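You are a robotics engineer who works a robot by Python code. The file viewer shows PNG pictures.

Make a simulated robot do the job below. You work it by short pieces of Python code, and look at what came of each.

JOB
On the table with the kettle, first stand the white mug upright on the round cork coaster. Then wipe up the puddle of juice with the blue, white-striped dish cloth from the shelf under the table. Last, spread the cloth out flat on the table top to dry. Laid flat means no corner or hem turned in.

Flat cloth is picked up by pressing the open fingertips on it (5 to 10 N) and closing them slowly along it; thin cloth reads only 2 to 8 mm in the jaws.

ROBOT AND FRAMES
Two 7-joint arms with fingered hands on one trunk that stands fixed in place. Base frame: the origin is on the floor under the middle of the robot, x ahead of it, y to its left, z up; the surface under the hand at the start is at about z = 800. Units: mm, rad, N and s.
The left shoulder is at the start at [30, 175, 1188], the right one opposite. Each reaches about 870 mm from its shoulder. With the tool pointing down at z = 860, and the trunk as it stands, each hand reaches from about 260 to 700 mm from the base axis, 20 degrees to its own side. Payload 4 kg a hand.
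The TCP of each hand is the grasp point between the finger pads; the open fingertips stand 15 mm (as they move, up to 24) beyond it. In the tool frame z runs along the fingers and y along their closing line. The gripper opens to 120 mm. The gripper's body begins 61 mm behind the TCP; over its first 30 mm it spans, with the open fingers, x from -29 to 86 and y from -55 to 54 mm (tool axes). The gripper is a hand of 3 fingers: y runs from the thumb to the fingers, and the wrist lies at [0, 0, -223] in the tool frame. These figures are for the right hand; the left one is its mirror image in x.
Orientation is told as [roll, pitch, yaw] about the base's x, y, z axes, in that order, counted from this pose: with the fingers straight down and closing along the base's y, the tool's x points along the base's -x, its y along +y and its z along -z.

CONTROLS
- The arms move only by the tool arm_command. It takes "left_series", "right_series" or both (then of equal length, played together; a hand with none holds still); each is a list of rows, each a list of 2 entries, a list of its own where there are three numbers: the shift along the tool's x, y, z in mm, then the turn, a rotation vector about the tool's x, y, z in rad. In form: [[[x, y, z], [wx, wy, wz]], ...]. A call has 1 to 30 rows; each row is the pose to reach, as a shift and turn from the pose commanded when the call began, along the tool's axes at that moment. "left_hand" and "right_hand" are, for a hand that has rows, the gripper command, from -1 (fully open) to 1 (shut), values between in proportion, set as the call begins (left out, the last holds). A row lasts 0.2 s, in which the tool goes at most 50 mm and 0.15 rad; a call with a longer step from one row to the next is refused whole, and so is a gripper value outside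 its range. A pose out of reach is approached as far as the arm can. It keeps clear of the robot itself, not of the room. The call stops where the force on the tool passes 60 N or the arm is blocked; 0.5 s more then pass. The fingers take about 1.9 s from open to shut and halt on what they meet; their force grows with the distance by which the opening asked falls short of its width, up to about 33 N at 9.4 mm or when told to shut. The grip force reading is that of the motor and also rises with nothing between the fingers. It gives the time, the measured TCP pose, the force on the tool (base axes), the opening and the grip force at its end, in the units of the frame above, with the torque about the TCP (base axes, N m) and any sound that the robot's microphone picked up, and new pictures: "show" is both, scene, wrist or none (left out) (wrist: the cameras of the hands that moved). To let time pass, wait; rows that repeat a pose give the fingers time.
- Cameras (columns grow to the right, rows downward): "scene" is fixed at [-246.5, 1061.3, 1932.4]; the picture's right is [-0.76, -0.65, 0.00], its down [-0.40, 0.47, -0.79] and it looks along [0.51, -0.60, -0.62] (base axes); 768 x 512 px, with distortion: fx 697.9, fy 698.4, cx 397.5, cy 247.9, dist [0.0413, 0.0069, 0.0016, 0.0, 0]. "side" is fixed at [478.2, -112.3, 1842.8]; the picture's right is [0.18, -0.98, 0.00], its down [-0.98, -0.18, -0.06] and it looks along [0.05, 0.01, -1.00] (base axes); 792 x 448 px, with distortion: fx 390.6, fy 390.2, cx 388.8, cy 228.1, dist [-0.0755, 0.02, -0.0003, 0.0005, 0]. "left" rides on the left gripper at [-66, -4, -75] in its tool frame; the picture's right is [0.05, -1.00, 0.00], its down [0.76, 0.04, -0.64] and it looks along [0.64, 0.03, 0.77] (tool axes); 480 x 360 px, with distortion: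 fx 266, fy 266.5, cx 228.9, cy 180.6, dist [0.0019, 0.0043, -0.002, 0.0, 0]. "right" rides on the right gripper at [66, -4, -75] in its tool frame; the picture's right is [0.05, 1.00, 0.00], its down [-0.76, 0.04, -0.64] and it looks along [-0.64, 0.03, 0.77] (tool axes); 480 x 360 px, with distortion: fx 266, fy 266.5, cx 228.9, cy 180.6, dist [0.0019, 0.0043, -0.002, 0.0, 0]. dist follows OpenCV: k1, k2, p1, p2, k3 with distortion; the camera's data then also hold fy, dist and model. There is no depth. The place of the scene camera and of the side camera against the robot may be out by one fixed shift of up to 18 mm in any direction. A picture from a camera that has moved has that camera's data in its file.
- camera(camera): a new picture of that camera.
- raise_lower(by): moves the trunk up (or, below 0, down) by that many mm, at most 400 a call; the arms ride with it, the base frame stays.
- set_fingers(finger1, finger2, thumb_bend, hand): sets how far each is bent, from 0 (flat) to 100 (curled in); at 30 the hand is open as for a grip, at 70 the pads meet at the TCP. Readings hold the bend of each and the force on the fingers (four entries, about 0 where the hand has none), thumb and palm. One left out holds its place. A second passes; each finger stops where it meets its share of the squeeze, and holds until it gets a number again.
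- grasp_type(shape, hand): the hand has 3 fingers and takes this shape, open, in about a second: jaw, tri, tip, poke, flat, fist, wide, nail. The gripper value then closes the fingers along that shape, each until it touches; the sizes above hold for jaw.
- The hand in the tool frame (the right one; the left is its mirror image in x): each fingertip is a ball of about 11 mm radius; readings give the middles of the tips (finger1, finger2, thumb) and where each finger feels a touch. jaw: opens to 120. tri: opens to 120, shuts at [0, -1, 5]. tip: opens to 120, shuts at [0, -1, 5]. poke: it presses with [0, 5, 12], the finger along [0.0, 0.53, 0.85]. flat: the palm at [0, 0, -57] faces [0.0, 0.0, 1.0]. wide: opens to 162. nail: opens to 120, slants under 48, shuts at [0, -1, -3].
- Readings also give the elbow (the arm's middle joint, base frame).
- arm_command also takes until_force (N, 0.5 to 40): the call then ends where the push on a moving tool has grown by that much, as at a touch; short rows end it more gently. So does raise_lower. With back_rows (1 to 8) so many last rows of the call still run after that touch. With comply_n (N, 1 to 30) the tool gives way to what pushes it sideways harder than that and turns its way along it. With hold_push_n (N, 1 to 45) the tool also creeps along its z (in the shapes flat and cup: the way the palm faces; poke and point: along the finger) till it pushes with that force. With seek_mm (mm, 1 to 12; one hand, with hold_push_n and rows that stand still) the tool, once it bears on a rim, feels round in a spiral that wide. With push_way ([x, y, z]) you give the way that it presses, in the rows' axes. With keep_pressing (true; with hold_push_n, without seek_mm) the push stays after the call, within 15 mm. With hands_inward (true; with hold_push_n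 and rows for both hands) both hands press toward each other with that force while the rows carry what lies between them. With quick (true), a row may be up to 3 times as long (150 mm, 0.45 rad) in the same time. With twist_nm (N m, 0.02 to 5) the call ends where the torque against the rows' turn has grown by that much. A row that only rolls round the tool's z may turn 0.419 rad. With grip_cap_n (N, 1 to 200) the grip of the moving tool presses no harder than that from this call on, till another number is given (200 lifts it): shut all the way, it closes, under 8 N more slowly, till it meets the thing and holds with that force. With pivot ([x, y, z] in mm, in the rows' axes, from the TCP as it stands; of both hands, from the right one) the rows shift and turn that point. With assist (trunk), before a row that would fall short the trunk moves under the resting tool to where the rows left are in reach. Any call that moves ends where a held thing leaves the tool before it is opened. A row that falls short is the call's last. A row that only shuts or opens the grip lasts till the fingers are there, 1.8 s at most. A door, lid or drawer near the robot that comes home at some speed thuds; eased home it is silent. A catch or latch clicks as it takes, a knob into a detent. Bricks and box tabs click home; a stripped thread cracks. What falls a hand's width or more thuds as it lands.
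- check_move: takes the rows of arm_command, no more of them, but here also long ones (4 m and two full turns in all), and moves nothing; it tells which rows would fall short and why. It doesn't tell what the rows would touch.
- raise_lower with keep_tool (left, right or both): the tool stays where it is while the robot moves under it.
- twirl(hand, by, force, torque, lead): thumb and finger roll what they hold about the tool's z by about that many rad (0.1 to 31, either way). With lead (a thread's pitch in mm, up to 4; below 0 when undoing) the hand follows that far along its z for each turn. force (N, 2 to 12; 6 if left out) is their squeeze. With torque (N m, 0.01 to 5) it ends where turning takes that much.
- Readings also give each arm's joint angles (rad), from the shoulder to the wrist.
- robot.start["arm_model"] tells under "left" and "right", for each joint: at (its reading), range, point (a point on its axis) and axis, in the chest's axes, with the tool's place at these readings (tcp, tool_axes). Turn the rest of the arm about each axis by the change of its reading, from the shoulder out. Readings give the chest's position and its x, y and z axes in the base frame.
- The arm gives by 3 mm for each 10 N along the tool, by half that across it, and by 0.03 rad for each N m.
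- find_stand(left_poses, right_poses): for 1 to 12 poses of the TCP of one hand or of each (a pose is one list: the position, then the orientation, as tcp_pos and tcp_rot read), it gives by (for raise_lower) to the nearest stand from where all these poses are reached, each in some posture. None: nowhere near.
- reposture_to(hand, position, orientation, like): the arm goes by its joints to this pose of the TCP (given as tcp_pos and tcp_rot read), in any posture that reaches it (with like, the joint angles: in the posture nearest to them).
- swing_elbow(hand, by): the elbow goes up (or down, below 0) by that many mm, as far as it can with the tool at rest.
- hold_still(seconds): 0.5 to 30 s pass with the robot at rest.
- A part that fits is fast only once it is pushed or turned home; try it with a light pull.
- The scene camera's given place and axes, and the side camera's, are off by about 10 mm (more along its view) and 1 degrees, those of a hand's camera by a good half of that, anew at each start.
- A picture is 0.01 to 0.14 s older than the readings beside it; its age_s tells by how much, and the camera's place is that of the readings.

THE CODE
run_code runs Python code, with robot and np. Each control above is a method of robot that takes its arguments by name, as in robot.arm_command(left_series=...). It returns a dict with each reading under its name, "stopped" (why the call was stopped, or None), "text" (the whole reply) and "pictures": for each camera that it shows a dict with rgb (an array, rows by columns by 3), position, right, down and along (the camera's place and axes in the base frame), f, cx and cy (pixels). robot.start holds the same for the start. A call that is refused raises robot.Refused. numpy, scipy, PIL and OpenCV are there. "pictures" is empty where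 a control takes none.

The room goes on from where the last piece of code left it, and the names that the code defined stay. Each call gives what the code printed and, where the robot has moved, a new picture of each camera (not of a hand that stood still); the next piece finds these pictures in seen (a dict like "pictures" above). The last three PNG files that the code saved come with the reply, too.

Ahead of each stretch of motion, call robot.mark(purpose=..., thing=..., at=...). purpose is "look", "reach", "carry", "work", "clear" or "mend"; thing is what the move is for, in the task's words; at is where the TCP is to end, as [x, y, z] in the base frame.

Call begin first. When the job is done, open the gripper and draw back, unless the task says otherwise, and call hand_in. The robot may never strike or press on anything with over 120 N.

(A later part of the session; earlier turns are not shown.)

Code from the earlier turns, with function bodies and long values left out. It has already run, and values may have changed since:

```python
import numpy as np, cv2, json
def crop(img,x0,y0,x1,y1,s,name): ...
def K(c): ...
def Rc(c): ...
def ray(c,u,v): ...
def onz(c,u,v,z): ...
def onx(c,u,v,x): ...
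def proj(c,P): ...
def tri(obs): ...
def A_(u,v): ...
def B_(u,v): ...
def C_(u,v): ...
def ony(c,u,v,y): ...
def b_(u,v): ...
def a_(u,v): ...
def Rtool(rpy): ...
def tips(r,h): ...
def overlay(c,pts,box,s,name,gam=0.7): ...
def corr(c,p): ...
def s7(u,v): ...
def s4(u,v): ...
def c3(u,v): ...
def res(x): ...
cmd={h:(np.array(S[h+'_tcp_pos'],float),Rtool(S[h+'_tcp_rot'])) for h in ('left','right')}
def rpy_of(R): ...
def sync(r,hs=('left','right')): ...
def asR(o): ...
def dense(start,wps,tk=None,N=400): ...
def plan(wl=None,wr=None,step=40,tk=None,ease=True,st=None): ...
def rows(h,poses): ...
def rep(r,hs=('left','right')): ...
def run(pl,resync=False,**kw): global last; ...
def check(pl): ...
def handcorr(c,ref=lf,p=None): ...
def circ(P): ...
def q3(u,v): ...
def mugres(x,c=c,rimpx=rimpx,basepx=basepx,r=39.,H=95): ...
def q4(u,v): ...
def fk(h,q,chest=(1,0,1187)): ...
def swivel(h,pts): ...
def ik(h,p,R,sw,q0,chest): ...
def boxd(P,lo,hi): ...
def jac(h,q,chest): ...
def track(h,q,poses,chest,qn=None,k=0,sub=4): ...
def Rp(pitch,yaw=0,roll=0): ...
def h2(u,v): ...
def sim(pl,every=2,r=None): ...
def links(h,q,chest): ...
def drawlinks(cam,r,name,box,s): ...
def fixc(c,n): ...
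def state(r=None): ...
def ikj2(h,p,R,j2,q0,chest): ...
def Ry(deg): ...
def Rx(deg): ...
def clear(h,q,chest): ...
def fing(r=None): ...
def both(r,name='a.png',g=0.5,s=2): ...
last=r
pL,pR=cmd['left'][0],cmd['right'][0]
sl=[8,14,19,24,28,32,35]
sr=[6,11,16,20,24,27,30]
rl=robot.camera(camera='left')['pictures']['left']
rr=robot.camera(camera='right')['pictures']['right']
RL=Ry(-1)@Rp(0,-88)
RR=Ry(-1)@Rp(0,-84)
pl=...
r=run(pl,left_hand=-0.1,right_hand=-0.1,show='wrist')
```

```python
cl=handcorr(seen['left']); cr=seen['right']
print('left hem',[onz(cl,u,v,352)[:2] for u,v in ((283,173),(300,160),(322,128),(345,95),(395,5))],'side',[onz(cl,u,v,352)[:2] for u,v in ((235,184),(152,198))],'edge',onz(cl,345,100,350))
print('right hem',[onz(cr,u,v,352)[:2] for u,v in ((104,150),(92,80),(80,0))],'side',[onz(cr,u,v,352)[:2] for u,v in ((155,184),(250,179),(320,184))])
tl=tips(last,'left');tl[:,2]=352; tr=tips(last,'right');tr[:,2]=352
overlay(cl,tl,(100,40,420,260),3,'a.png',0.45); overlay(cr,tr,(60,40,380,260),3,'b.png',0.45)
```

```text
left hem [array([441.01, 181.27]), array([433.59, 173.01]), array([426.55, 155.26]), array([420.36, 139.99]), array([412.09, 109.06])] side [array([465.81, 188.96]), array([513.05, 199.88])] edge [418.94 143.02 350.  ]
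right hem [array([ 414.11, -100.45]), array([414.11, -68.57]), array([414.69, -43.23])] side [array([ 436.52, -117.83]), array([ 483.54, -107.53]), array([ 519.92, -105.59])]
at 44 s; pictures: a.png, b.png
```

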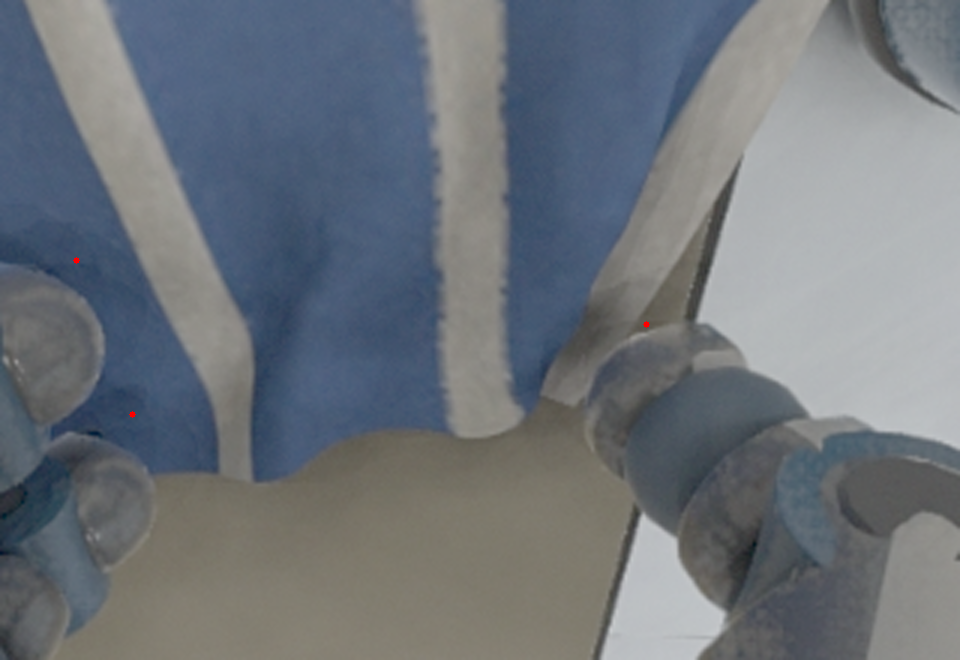

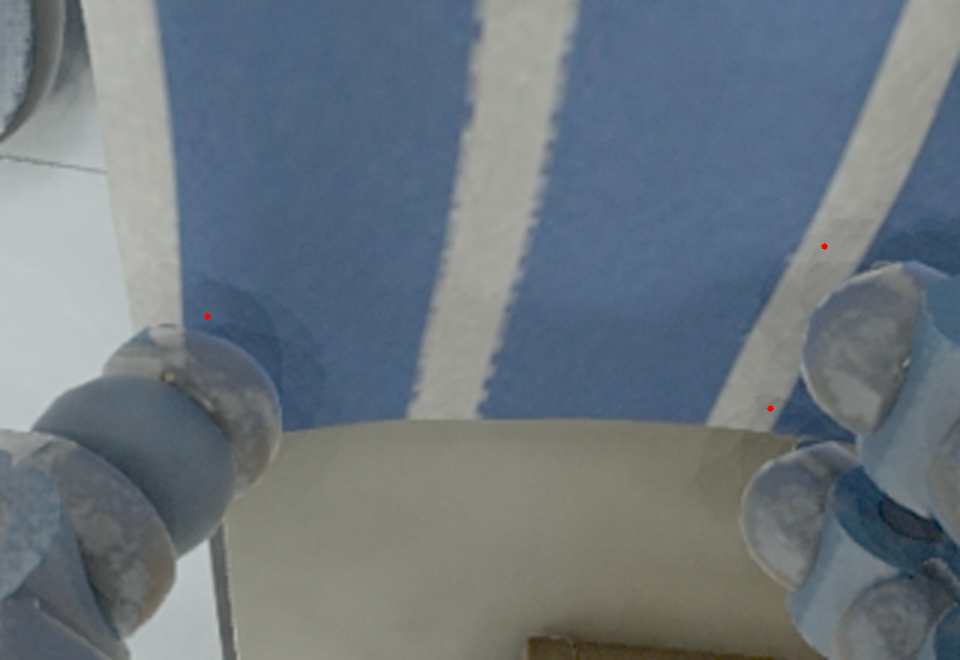

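```python
robot.mark(purpose='reach',thing='dish cloth',at=[460,165,366])
RL=Ry(-1.6)@Rp(0,-88); RR=Ry(-1.3)@Rp(0,-84)
pl={'left':[(np.array(p,float),RL) for p in ((467,165.5,379),(462,165,377),(460.5,165,373),(460.5,165,369))],
    'right':[(np.array(p,float),RR) for p in ((468,-90,377),(466,-90,374),(466,-90,371),(466,-90,368))]}
r=run(pl,left_hand=0.52,right_hand=0.07)
r=run({h:[cmd[h]]*3 for h in cmd},hold_push_n=8,show='wrist'); state(); fing(); print(r['left_moment'],r['right_moment']); both(r)
```

```text
t 45.6 stopped: None chest [-0.1, -0.5, 937.9]
  left [460.9, 165.2, 366.3] [  2.18  -0.11 -87.72] F [-0.2, 0.6, -0.1] open 29.1 grip 15.5 elbow [267.1, 337.9, 764.5]
  right [464.6, -89.1, 368.9] [  0.97  -0.34 -83.82] F [-0.1, -0.2, 0.7] open 54.8 grip 0.0 elbow [298.0, -282.0, 773.1]
  | left joints allow a turn about the tool's z of: [4.014, -2.269] | right joints allow a turn about the tool's z of: [2.094, -4.014]
t 46.5 stopped: None chest [-0.7, 0.2, 937.5]
  left [461.6, 165.3, 366.1] [  2.18   0.   -87.72] F [-0.2, 0.6, 10.6] open 23.3 grip 1.2 elbow [267.9, 335.7, 767.5]
  right [465.1, -89.0, 368.5] [  0.8   -0.34 -83.88] F [0.1, 0.6, 8.2] open 55.5 grip 0.0 elbow [299.9, -281.9, 771.9]
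  | left joints allow a turn about the tool's z of: [4.014, -2.269] | right joints allow a turn about the tool's z of: [2.094, -4.014]
left [0.803, 1.815, 0.777, 1.325, -2.03, 0.977, 0.941] sw 84 [133.  53.  37.  38. 113.]
right [0.607, 1.866, 0.752, 1.248, -1.957, 0.99, 0.901] sw 83 [104.  23.  12.  17. 110.]
left [0.0, 0.0, 0.1, 0.0, 0.1, 0.0] [[-15.3, 20.7, 4.0], [14.7, 20.1, 3.8], [0.7, -17.9, 0.0]] None [[483.0, 150.8, 362.9], [481.2, 180.8, 363.1], [443.7, 165.3, 365.4]]
right [0.0, 0.1, 0.0, 0.0, 0.0, 0.0] [[13.9, 38.1, 5.3], [-14.5, 37.3, 4.7], [-0.4, -40.1, 3.1]] None [[501.6, -71.1, 363.7], [503.8, -99.5, 364.4], [425.3, -93.7, 364.8]]
[0.01, 0.1, 0.01] [-0.05, 0.27, 0.0]
at 47 s; pictures: scene, right, left, side, a.png
```

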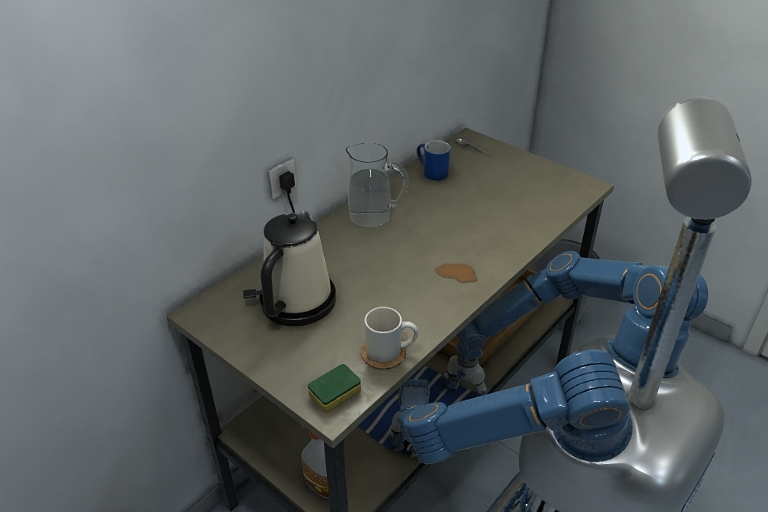

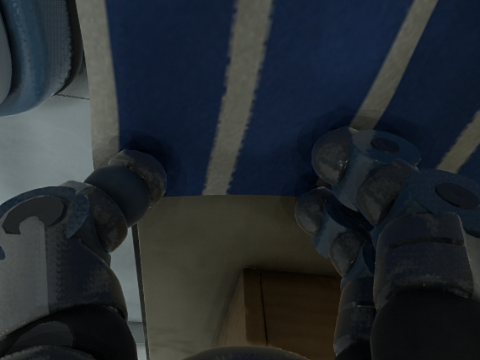

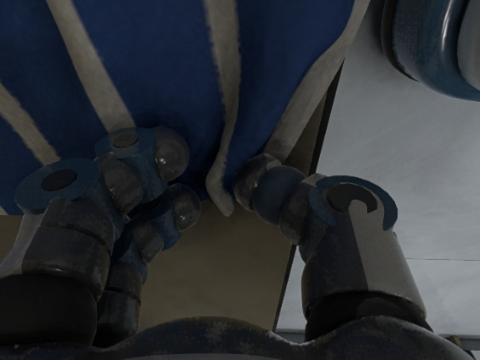

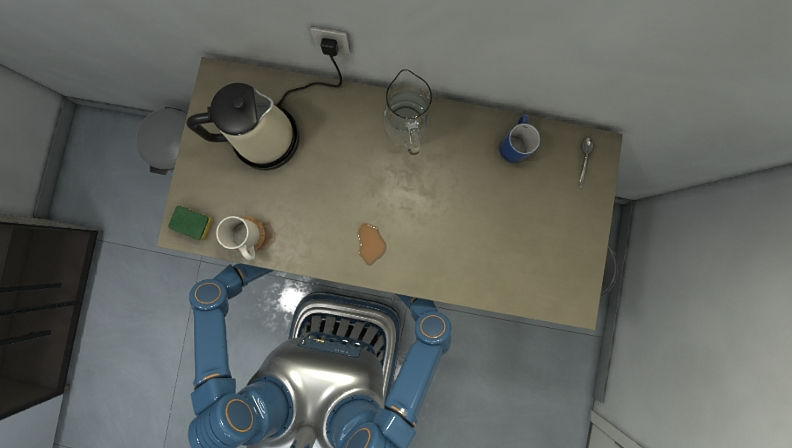

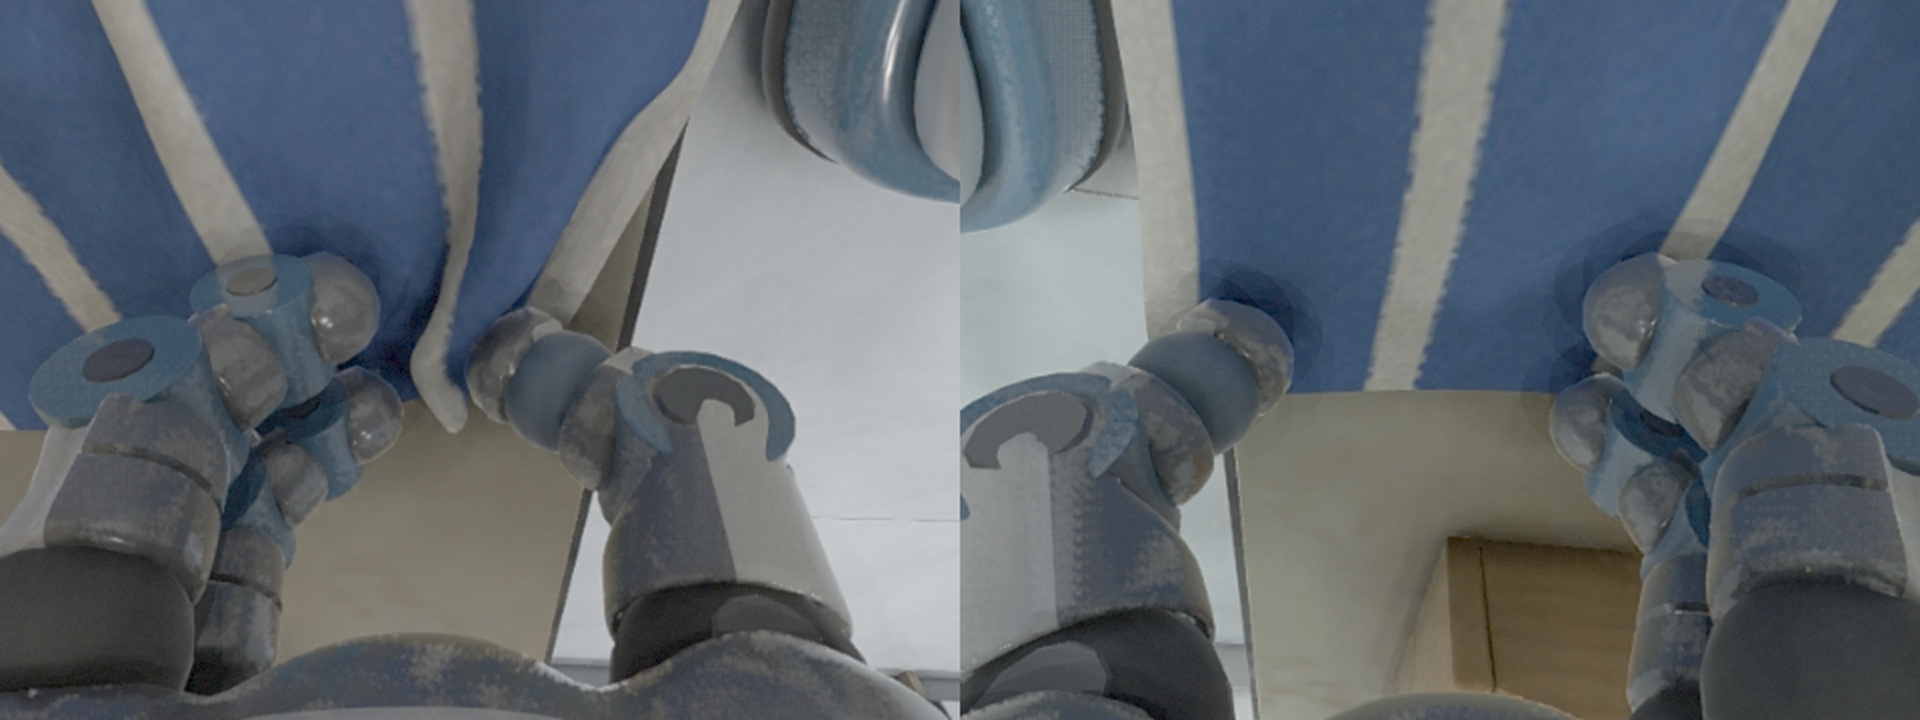

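```python
robot.mark(purpose='work',thing='dish cloth',at=[465,-89,367])
RR=Ry(0.4)@Rp(0,-84)
r=run({'left':[cmd['left']]*3,'right':[(cmd['right'][0],RR)]*3},hold_push_n=8,left_hand=1); fing(); print(r['left_moment'],r['right_moment'])
r=run({'right':[cmd['right']]*8},hold_push_n=8,right_hand=1); state(); fing(); print(r['left_bend'],r['right_bend'],r['left_opening'],r['left_grasp_force'],r['left_wrist_force'])
r['pictures']={h:robot.camera(camera=h)['pictures'][h] for h in ('left','right')}; both(r)
```

```text
t 47.7 stopped: None chest [-0.2, 0.3, 937.3]
  left [460.3, 165.6, 361.6] [  2.18  -0.11 -87.72] F [-0.5, 0.2, 1.9] open 14.3 grip 32.4 elbow [265.6, 334.1, 763.4]
  right [466.6, -89.1, 368.2] [ -0.11  -0.23 -83.77] F [1.1, 0.8, 7.0] open 55.2 grip 0.0 elbow [299.1, -277.1, 769.1]
  | left joints allow a turn about the tool's z of: [4.014, -2.269] | right joints allow a turn about the tool's z of: [2.269, -3.84]
left [0.1, 0.1, 0.1, 0.0, 0.0, 0.0] [[-16.3, 8.8, -1.0], [16.0, 8.9, -1.2], [-0.4, -6.9, -3.9]] None [[469.7, 149.7, 363.0], [468.5, 181.9, 363.1], [453.3, 164.9, 365.2]]
right [0.0, 0.0, 0.0, 0.1, 0.0, 0.0] [[13.9, 38.1, 5.3], [-14.5, 37.3, 4.7], [-0.4, -40.1, 3.1]] None [[503.0, -71.2, 362.8], [505.2, -99.5, 363.5], [426.8, -93.9, 365.2]]
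[-0.03, 0.02, 0.0] [-0.03, 0.11, 0.03]
t 49.9 stopped: None chest [-0.4, 0.3, 937.4]
  right [466.4, -88.7, 368.1] [ -0.29  -0.11 -83.82] F [-1.2, 0.1, 8.8] open 14.0 grip 0.1 elbow [299.2, -277.9, 767.1]
  | right joints allow a turn about the tool's z of: [2.269, -3.84]
left [0.805, 1.822, 0.773, 1.318, -2.035, 0.969, 0.939] sw 84 [134.  54.  39.  41. 117.]
right [0.6, 1.869, 0.757, 1.229, -1.929, 0.997, 0.874] sw 83 [103.  22.  10.  15. 110.]
left [0.0, 0.0, 0.0, 0.1, 0.0, 0.0] [[-17.5, 7.4, 0.1], [17.0, 7.6, 0.5], [0.1, -6.3, -2.7]] None [[468.5, 148.5, 362.3], [467.3, 183.0, 361.9], [454.0, 165.6, 364.6]]
right [0.0, 0.1, 0.1, 0.1, 0.1, 0.0] [[15.8, 15.2, 5.1], [-15.2, 17.9, 5.4], [-0.5, -19.6, 2.0]] None [[479.8, -71.4, 362.9], [485.8, -101.9, 362.6], [447.0, -91.3, 366.2]]
[78.0, 78.0, 90.0] [67.0, 65.0, 65.0] 9.9 32.7 [-0.4, -0.2, 2.1]
at 50 s; pictures: scene, right, left, side, a.png
```

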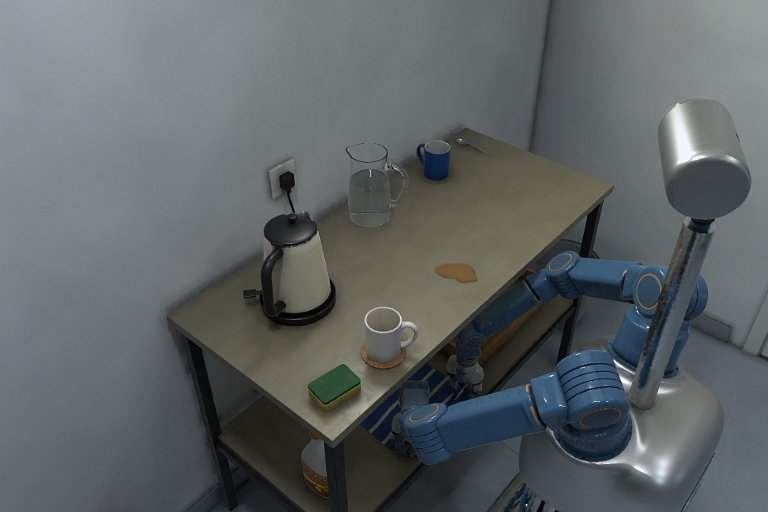

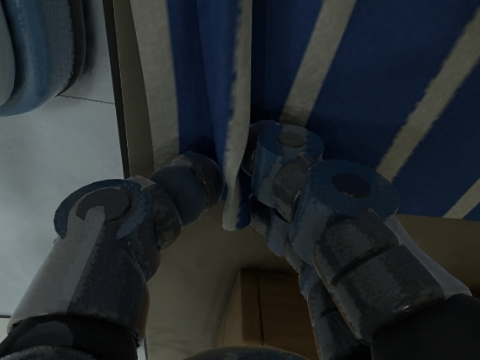

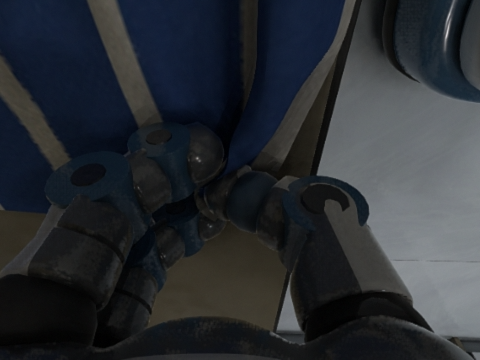

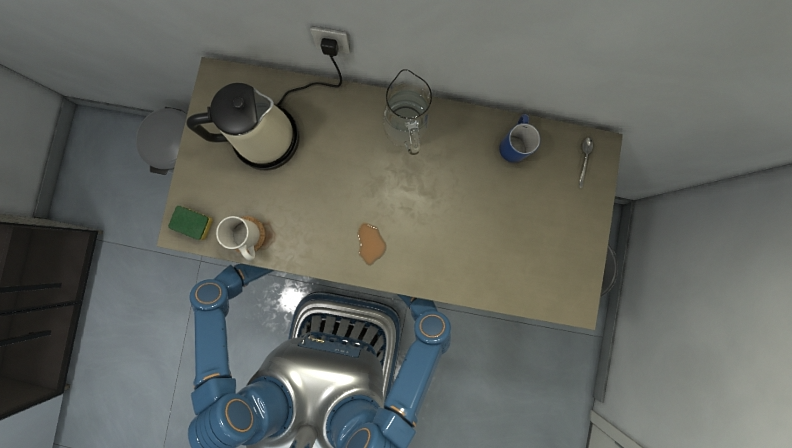

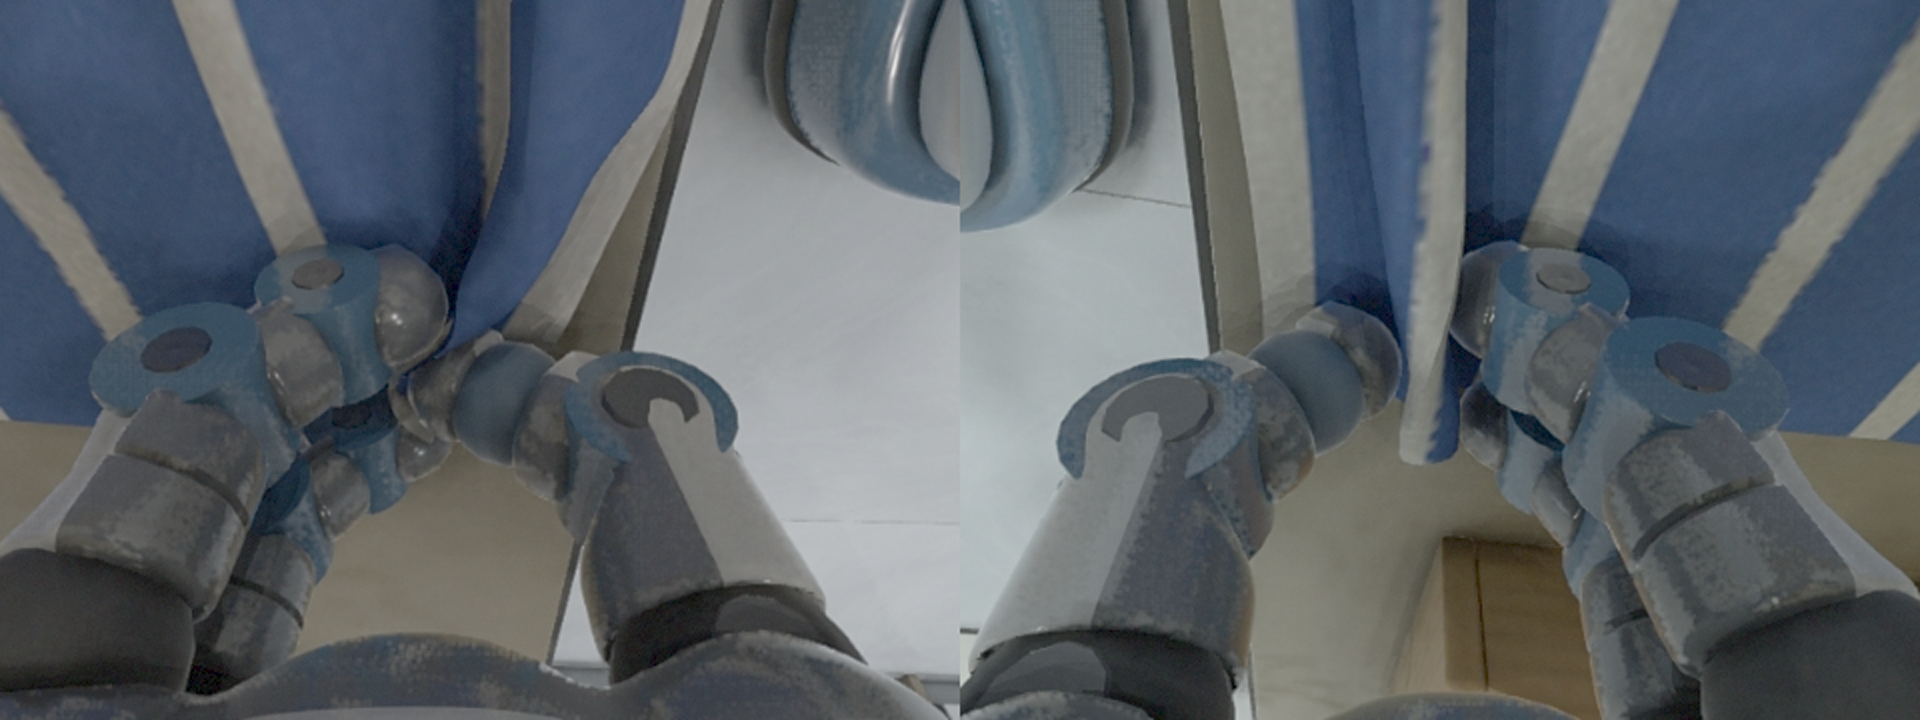

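```python
r=robot.hold_still(seconds=0.5); last=r; rep(r); fing(); print(r['left_bend'],r['right_bend'])
r['pictures']={h:robot.camera(camera=h)['pictures'][h] for h in ('left','right')}
overlay(r['pictures']['left'],[],(150,90,310,250),6,'a.png',0.4)
overlay(r['pictures']['right'],[],(150,90,310,250),6,'b.png',0.4)
```

```text
t 52.6 stopped: None chest [-0.4, 1.0, 938.3]
  left [460.5, 165.5, 361.9] [  2.18  -0.11 -87.72] F [-1.1, -1.0, 2.5] open 9.8 grip 33.3 elbow [267.0, 334.4, 762.7]
  right [465.0, -89.4, 363.8] [ -0.23  -0.17 -83.94] F [-0.2, 0.9, 0.1] open 0.1 grip 32.6 elbow [300.0, -277.5, 766.3]
left [0.1, 0.1, 0.1, 0.0, 0.0, 0.0] [[-17.5, 7.4, 0.1], [17.8, 8.2, 0.1], [0.0, -6.1, -3.7]] None [[468.6, 148.3, 362.1], [468.0, 183.6, 362.1], [454.3, 165.3, 365.4]]
right [0.1, 0.0, 0.0, 0.0, 0.0, 0.1] [[25.3, -5.9, -2.5], [-19.9, -11.8, -5.4], [-0.8, 6.2, -3.7]] None [[456.5, -64.9, 366.2], [455.4, -110.4, 369.3], [471.3, -89.5, 367.5]]
[78.0, 78.0, 90.0] [80.0, 83.0, 70.0]
at 53 s; pictures: scene, right, side, a.png, b.png
```

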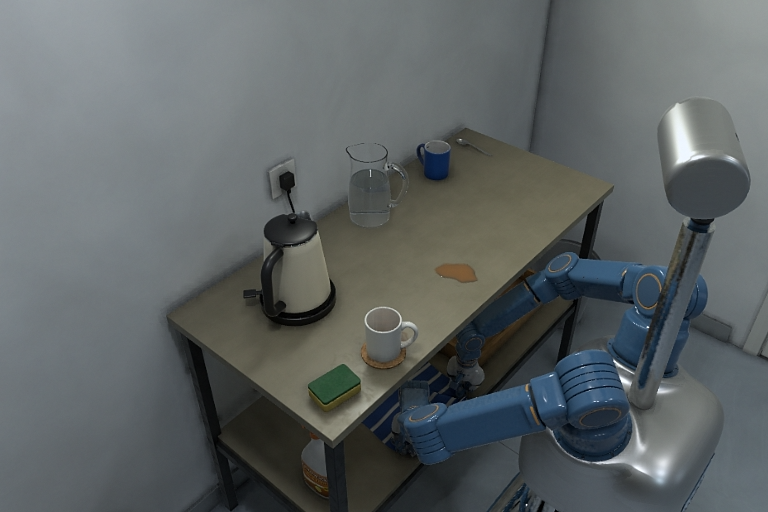

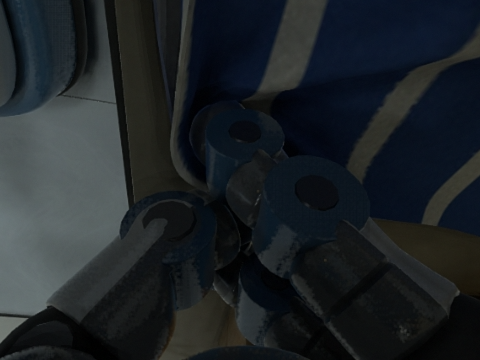

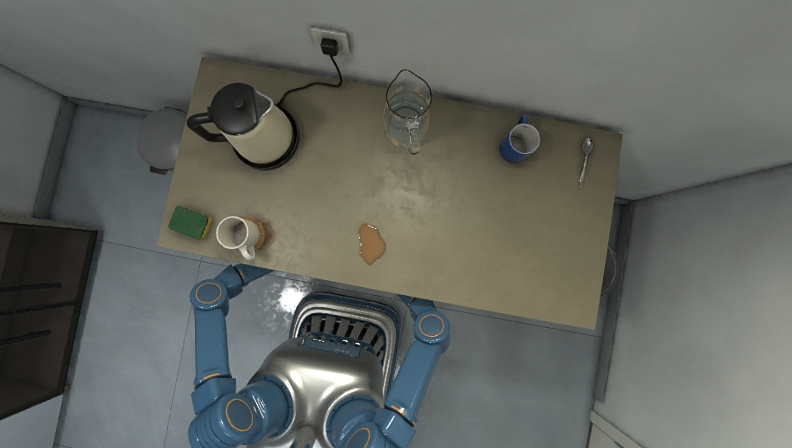

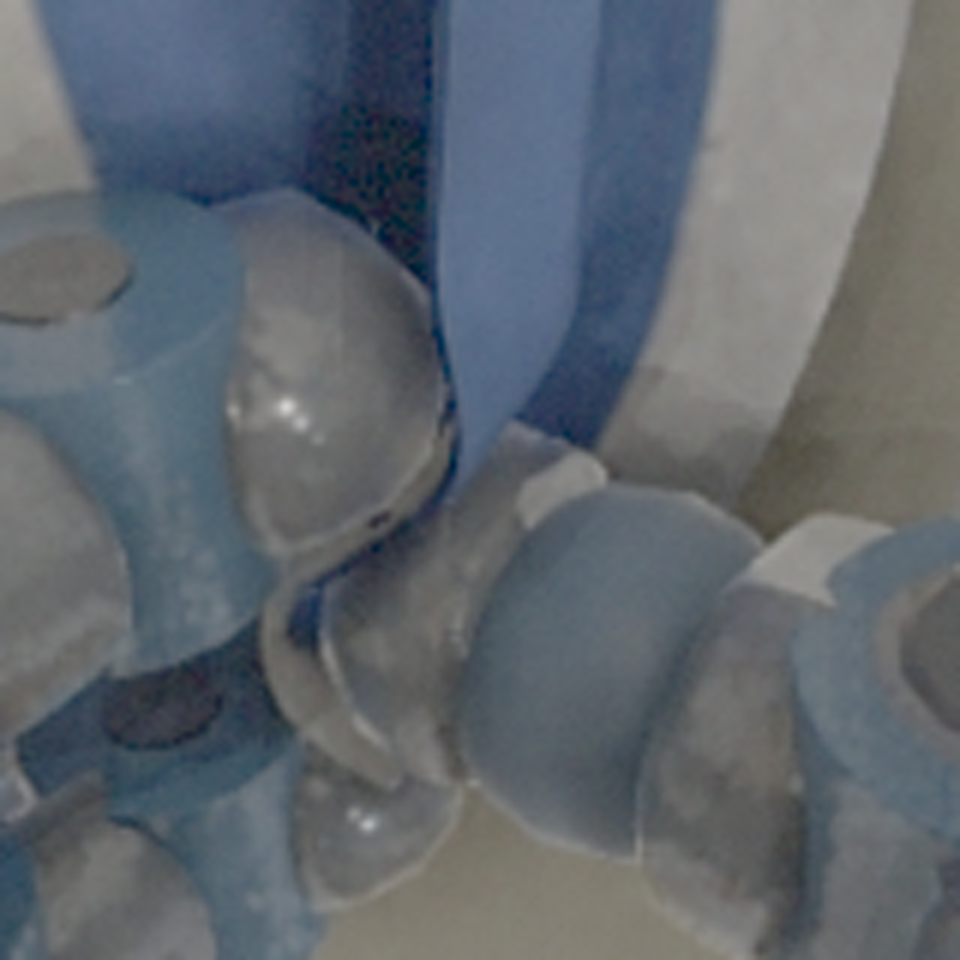

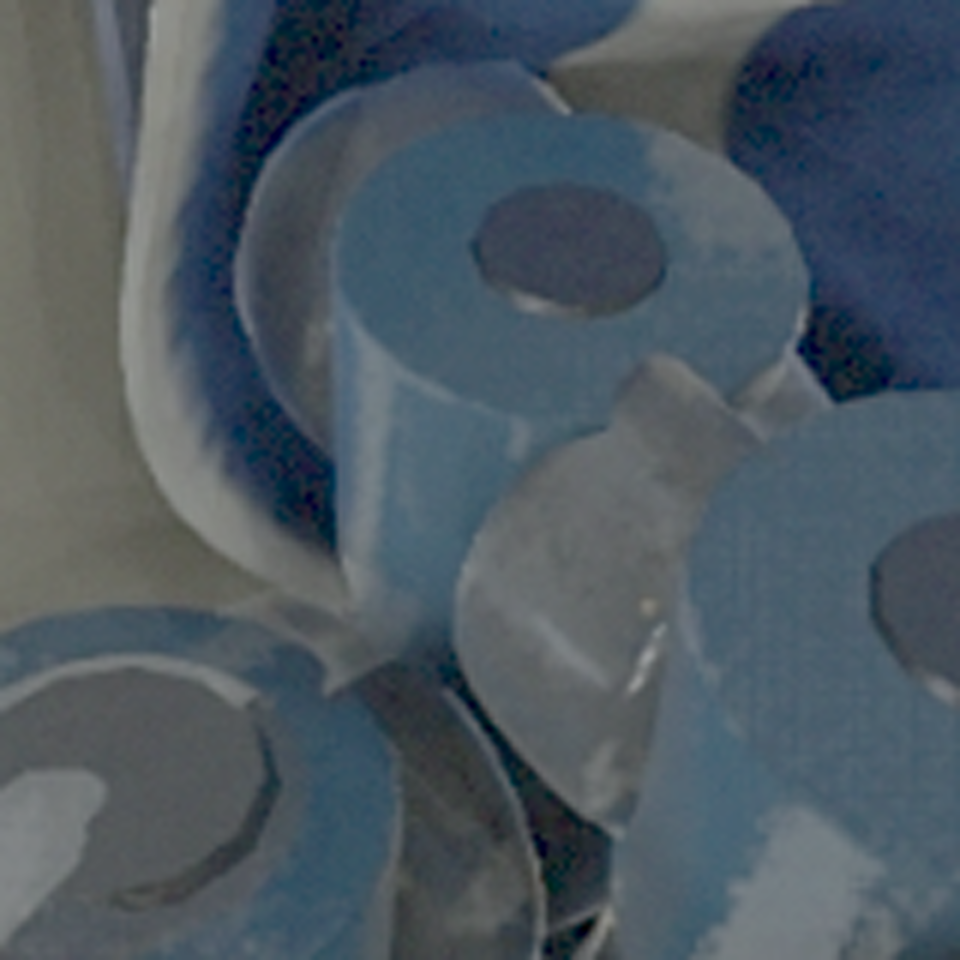

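```python
sync(last)
robot.mark(purpose='carry',thing='dish cloth',at=[300,160,560])
pl=plan(wl=[((452,165,378),(0,0,-88)),((425,164,400),(0,0,-88)),((385,163,425),(0,0,-88))],
        wr=[((457,-89,380),(0,0,-84)),((430,-89,402),(0,0,-85)),((390,-89,427),(0,0,-86))],step=22)
sim(pl)
r=run(pl,show='wrist'); state(); fing(); both(r)
```

```text
left
    [444. 165. 387.] err 0 [ 0.83  1.76  0.78  1.44 -2.01  1.03  0.97] sw 84 [265. 352. 779.] [137.  55.  31.  30.  92.]
    [411. 164. 410.] err 0 [ 0.89  1.7   0.76  1.64 -2.06  1.08  1.09] sw 84 [254. 376. 793.] [149.  67.  34.  33.  69.]
    [385. 163. 425.] err 0 [ 0.93  1.66  0.75  1.78 -2.11  1.11  1.17] sw 84 [245. 392. 801.] [159.  77.  43.  40.  56.]
right
    [449. -89. 389.] err 0 [ 0.64  1.81  0.74  1.39 -1.97  1.03  0.98] sw 83 [ 298. -298.  783.] [107.  24.   7.  10.  90.]
    [416. -89. 412.] err 0 [ 0.7   1.74  0.73  1.59 -2.03  1.07  1.13] sw 83 [ 293. -323.  796.] [115.  31.   8.  13.  67.]
    [390. -89. 427.] err 0 [ 0.73  1.71  0.72  1.73 -2.07  1.11  1.23] sw 84 [ 288. -338.  803.] [122.  37.  11.  16.  53.]
t 54.3 stopped: None chest [0.1, 0.8, 939.1]
  left [386.0, 162.2, 424.2] [ -0.17   0.17 -88.06] F [0.1, -0.7, 0.2] open 9.3 grip 32.6 elbow [250.1, 388.7, 806.3]
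  right [390.3, -92.1, 427.6] [ -0.11   0.17 -85.6 ] F [0.0, 0.3, 0.8] open 0.1 grip 32.7 elbow [292.8, -340.2, 806.5]
  | left joints allow a turn about the tool's z of: [5.934, -2.094] | right joints allow a turn about the tool's z of: [2.094, -4.538]
left [0.922, 1.649, 0.737, 1.777, -2.1, 1.101, 1.18] sw 83 [157.  75.  39.  37.  55.]
right [0.724, 1.695, 0.707, 1.737, -2.065, 1.094, 1.229] sw 83 [121.  36.   8.  13.  52.]
left [0.0, 0.1, 0.1, 0.1, 0.1, 0.0] [[-17.5, 7.4, 0.1], [18.0, 7.2, 0.5], [0.0, -6.1, -3.7]] None [[394.0, 145.0, 424.0], [392.6, 180.4, 423.7], [379.9, 162.0, 427.9]]
right [0.1, 0.1, 0.0, 0.0, 0.0, 0.0] [[25.9, -6.9, -3.2], [-19.9, -11.8, -5.4], [-0.8, 6.2, -3.7]] None [[381.4, -66.8, 430.9], [380.1, -112.9, 433.0], [396.6, -92.4, 431.3]]
at 54 s; pictures: scene, right, left, side, a.png
```

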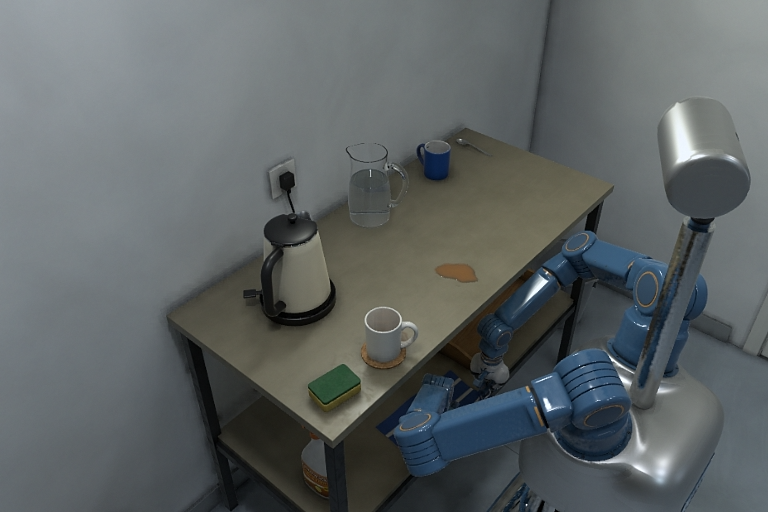

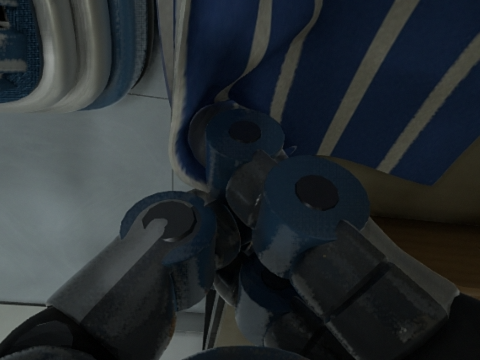

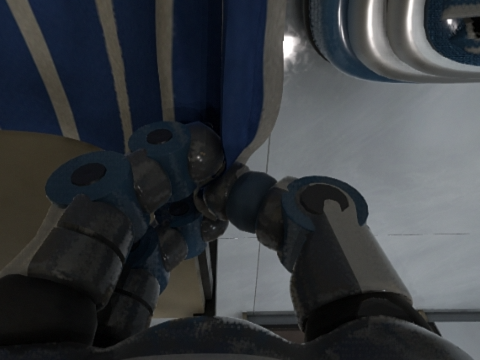

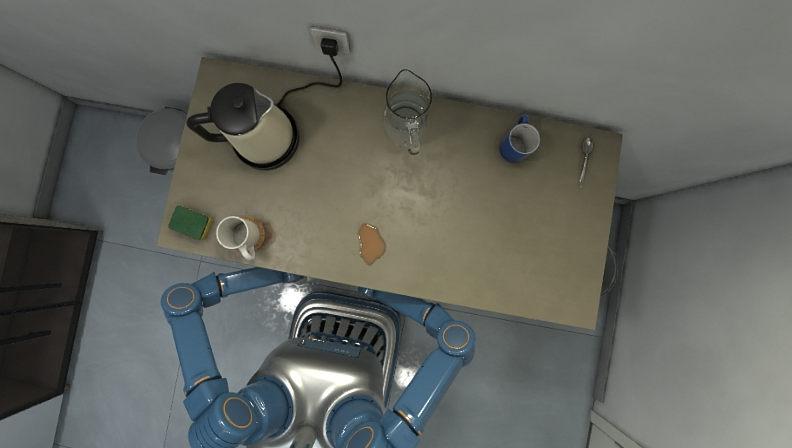

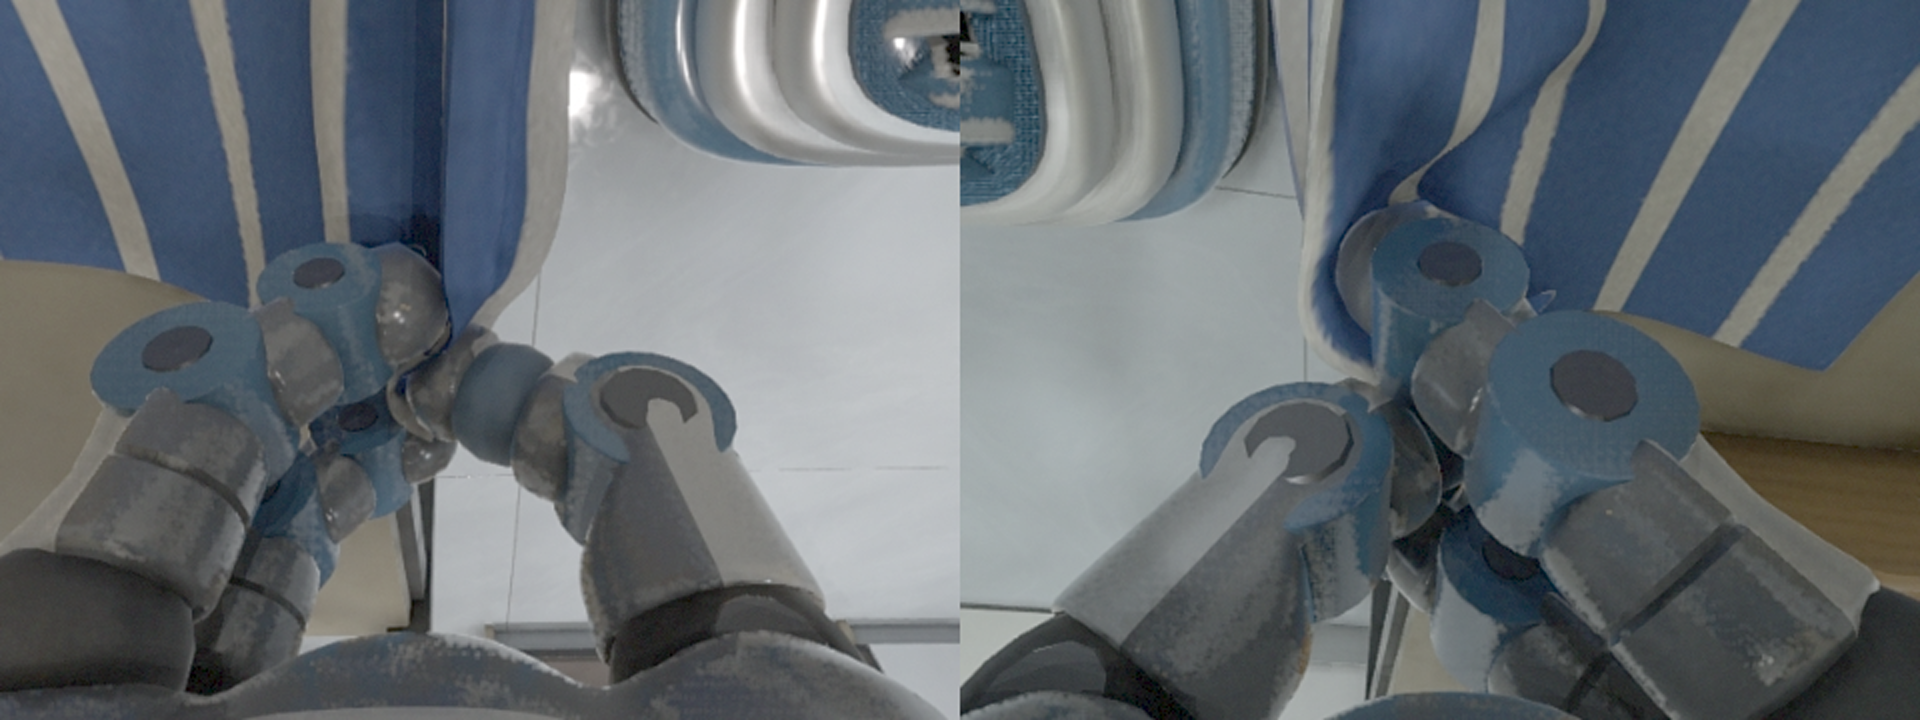

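```python
pl=plan(wl=[((335,160,445),(0,0,-88)),((303,157,490),(0,0,-88)),((298,155,570),(0,0,-88))],
        wr=[((337,-91,447),(0,0,-87)),((303,-93,490),(0,0,-88)),((298,-93,570),(0,0,-88))],step=30)
Q=sim(pl); c_=check(pl)
ch=np.array(last['chest position'])
print([min(clear(h,Q[h][-1],ch+[0,0,d]).min() for d in range(0,331,10)) for h in Q])
```

```text
left
    [346. 161. 438.] err 0 [ 0.98  1.62  0.71  1.94 -2.18  1.14  1.29] sw 83 [233. 408. 809.] [170.  90.  59.  57.  62.]
    [308. 158. 476.] err 0 [ 1.03  1.55  0.71  2.15 -2.21  1.21  1.4 ] sw 84 [221. 426. 826.] [184. 105.  75.  65.  67.]
    [299. 156. 529.] err 0 [ 1.03  1.46  0.8   2.3  -2.12  1.28  1.45] sw 83 [223. 436. 857.] [193. 118.  75.  50.  48.]
    [298. 155. 570.] err 0 [ 1.03  1.39  0.89  2.38 -2.02  1.32  1.47] sw 83 [225. 442. 884.] [201. 131.  80.  48.  46.]
right
    [350. -90. 439.] err 0 [ 0.77  1.67  0.68  1.9  -2.15  1.14  1.37] sw 84 [ 280. -354.  809.] [130.  45.  24.  29.  58.]
    [309. -93. 475.] err 0 [ 0.82  1.61  0.68  2.11 -2.19  1.22  1.5 ] sw 85 [ 272. -373.  823.] [141.  58.  38.  43.  67.]
    [299. -93. 529.] err 0 [ 0.82  1.52  0.77  2.26 -2.11  1.29  1.56] sw 85 [ 275. -384.  853.] [150.  72.  37.  42.  48.]
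    [298. -93. 570.] err 0 [ 0.81  1.45  0.86  2.34 -2.01  1.34  1.58] sw 84 [ 278. -390.  878.] [158.  81.  44.  45.  46.]
every row is in reach
left fingertips at the last pose, as now bent (base frame): [[306.0, 136.0, 569.0], [305.0, 171.0, 569.0], [292.0, 153.0, 573.0]]
right fingertips at the last pose, as now bent (base frame): [[290.0, -68.0, 574.0], [288.0, -114.0, 576.0], [304.0, -94.0, 575.0]]
[np.float64(45.97207948717835), np.float64(44.3744444980495)]
at 54 s; pictures: scene, side
```

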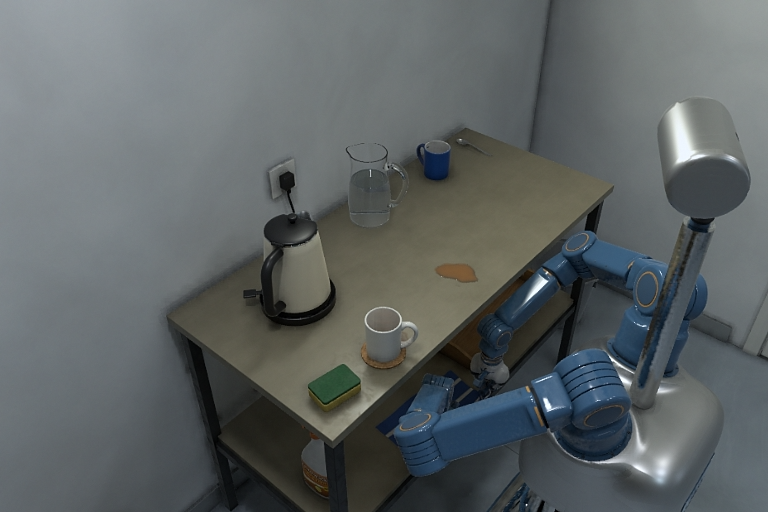

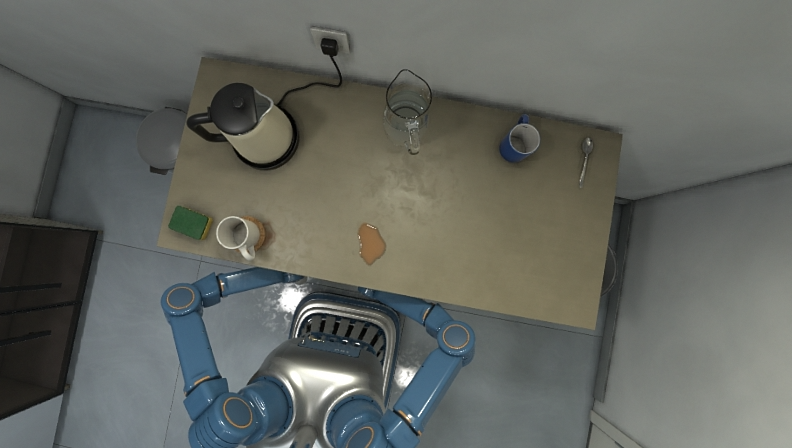

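```python
r=run(pl); state()
ch=np.array(r['chest position'])
mins=[min(clear(h,r[h+'_joint angles'],ch+[0,0,d]).min() for d in range(0,271,10)) for h in ('left','right')]; print(mins)
if min(mins)>20 and not r['stopped']:
    robot.mark(purpose='carry',thing='dish cloth',at=[298,155,835])
    r=robot.raise_lower(by=265); last=r; sync(r); rep(r); state()
```

```text
t 56.3 stopped: None chest [-0.3, -0.9, 936.6]
  left [298.4, 152.1, 569.8] [ -0.23   0.17 -88.06] F [0.7, 0.1, 0.5] open 9.0 grip 33.2 elbow [225.1, 439.0, 877.7]
  right [299.2, -95.8, 570.9] [ -0.17  -0.06 -87.61] F [-1.1, -0.4, -0.2] open 0.1 grip 32.8 elbow [279.6, -391.0, 877.6]
  | left joints allow a turn about the tool's z of: [5.934, -1.92] | right joints allow a turn about the tool's z of: [1.745, -6.109]
left [1.026, 1.395, 0.899, 2.377, -2.019, 1.337, 1.464] sw 84 [199. 129.  79.  48.  46.]
right [0.815, 1.443, 0.864, 2.346, -1.997, 1.34, 1.569] sw 84 [159.  81.  45.  45.  46.]
[np.float64(45.98203843322324), np.float64(44.93800816914619)]
t 60.0 stopped: None chest [-0.1, 0.6, 1202.6]
  left [297.5, 154.1, 833.3] [ -0.23   0.17 -88.06] F [0.0, 0.0, -0.1] open 9.0 grip 33.3 elbow [224.9, 440.5, 1141.5]
  right [299.5, -94.9, 835.7] [ -0.23  -0.06 -87.61] F [0.0, 0.9, 0.4] open 0.1 grip 33.6 elbow [278.1, -393.6, 1138.0]
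left [1.03, 1.398, 0.899, 2.375, -2.023, 1.34, 1.463] sw 84 [385. 315. 283. 231. 102.]
right [0.822, 1.456, 0.869, 2.342, -2.0, 1.353, 1.562] sw 85 [361. 289. 270. 232. 103.]
at 60 s; pictures: scene, right, left, side
```

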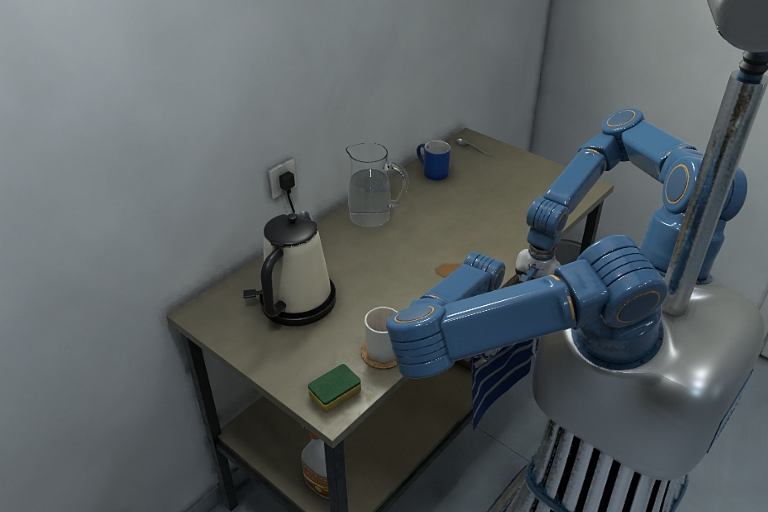

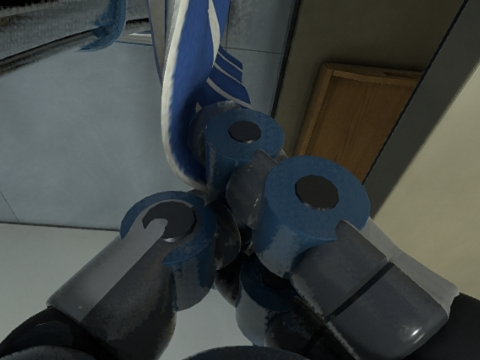

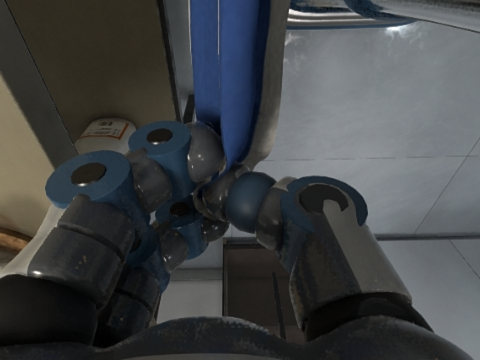

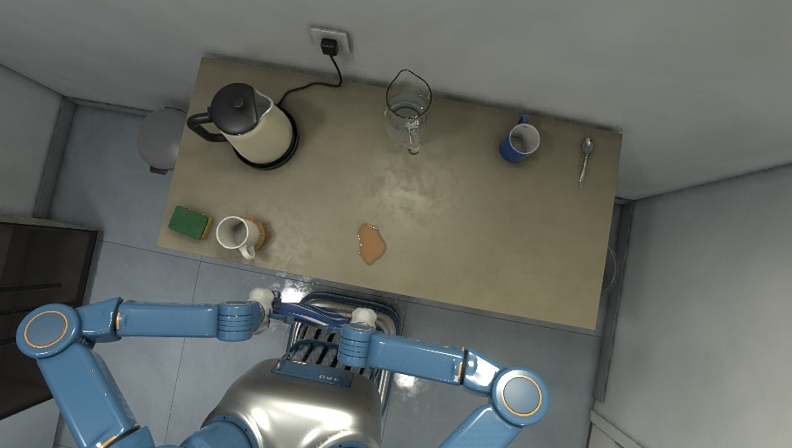

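```python
robot.mark(purpose='carry',thing='dish cloth',at=[428,-92,818])
W=(0,0,-88)
pl=plan(wl=[((345,149,838),W),((395,145,832),W),((428,143,819),W)],wr=[((345,-94,838),W),((395,-93,832),W),((428,-92,819),W)],step=25)
sim(pl,every=10)
r=run(pl,show='wrist'); fing(); both(r,g=0.8)
```

```text
left
    [428. 143. 819.] err 0 [ 0.84  1.47  0.98  1.9  -1.85  1.29  1.17] sw 85 [ 274.  394. 1136.] [357. 286. 259. 202.  57.]
right
    [428. -92. 819.] err 0 [ 0.7   1.5   0.94  1.87 -1.84  1.28  1.21] sw 84 [ 302. -357. 1139.] [348. 279. 259. 202.  57.]
t 62.1 stopped: None chest [0.2, 0.3, 1205.4]
  left [429.2, 141.9, 818.5] [  0.06  -0.06 -88.06] F [-0.2, 0.0, 0.6] open 9.0 grip 32.9 elbow [275.9, 393.0, 1137.7]
  right [426.1, -92.5, 819.0] [  0.06   0.17 -88.01] F [-0.1, 0.2, 0.2] open 0.1 grip 32.8 elbow [298.7, -356.7, 1143.0]
  | left joints allow a turn about the tool's z of: [4.189, -2.094] | right joints allow a turn about the tool's z of: [2.094, -4.189]
left [0.0, 0.1, 0.1, 0.1, 0.0, 0.0] [[-17.6, 6.3, -1.2], [19.1, 6.0, 0.1], [0.4, -5.6, -4.0]] None [[436.1, 124.5, 819.7], [434.6, 161.2, 818.4], [423.6, 142.1, 822.5]]
right [0.0, 0.0, 0.0, 0.0, 0.1, 0.1] [[25.9, -6.9, -3.2], [-19.9, -11.8, -5.4], [-0.8, 6.2, -3.7]] None [[418.3, -66.9, 822.3], [415.0, -112.8, 824.3], [432.3, -93.1, 822.7]]
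at 62 s; pictures: scene, right, left, side, a.png
```

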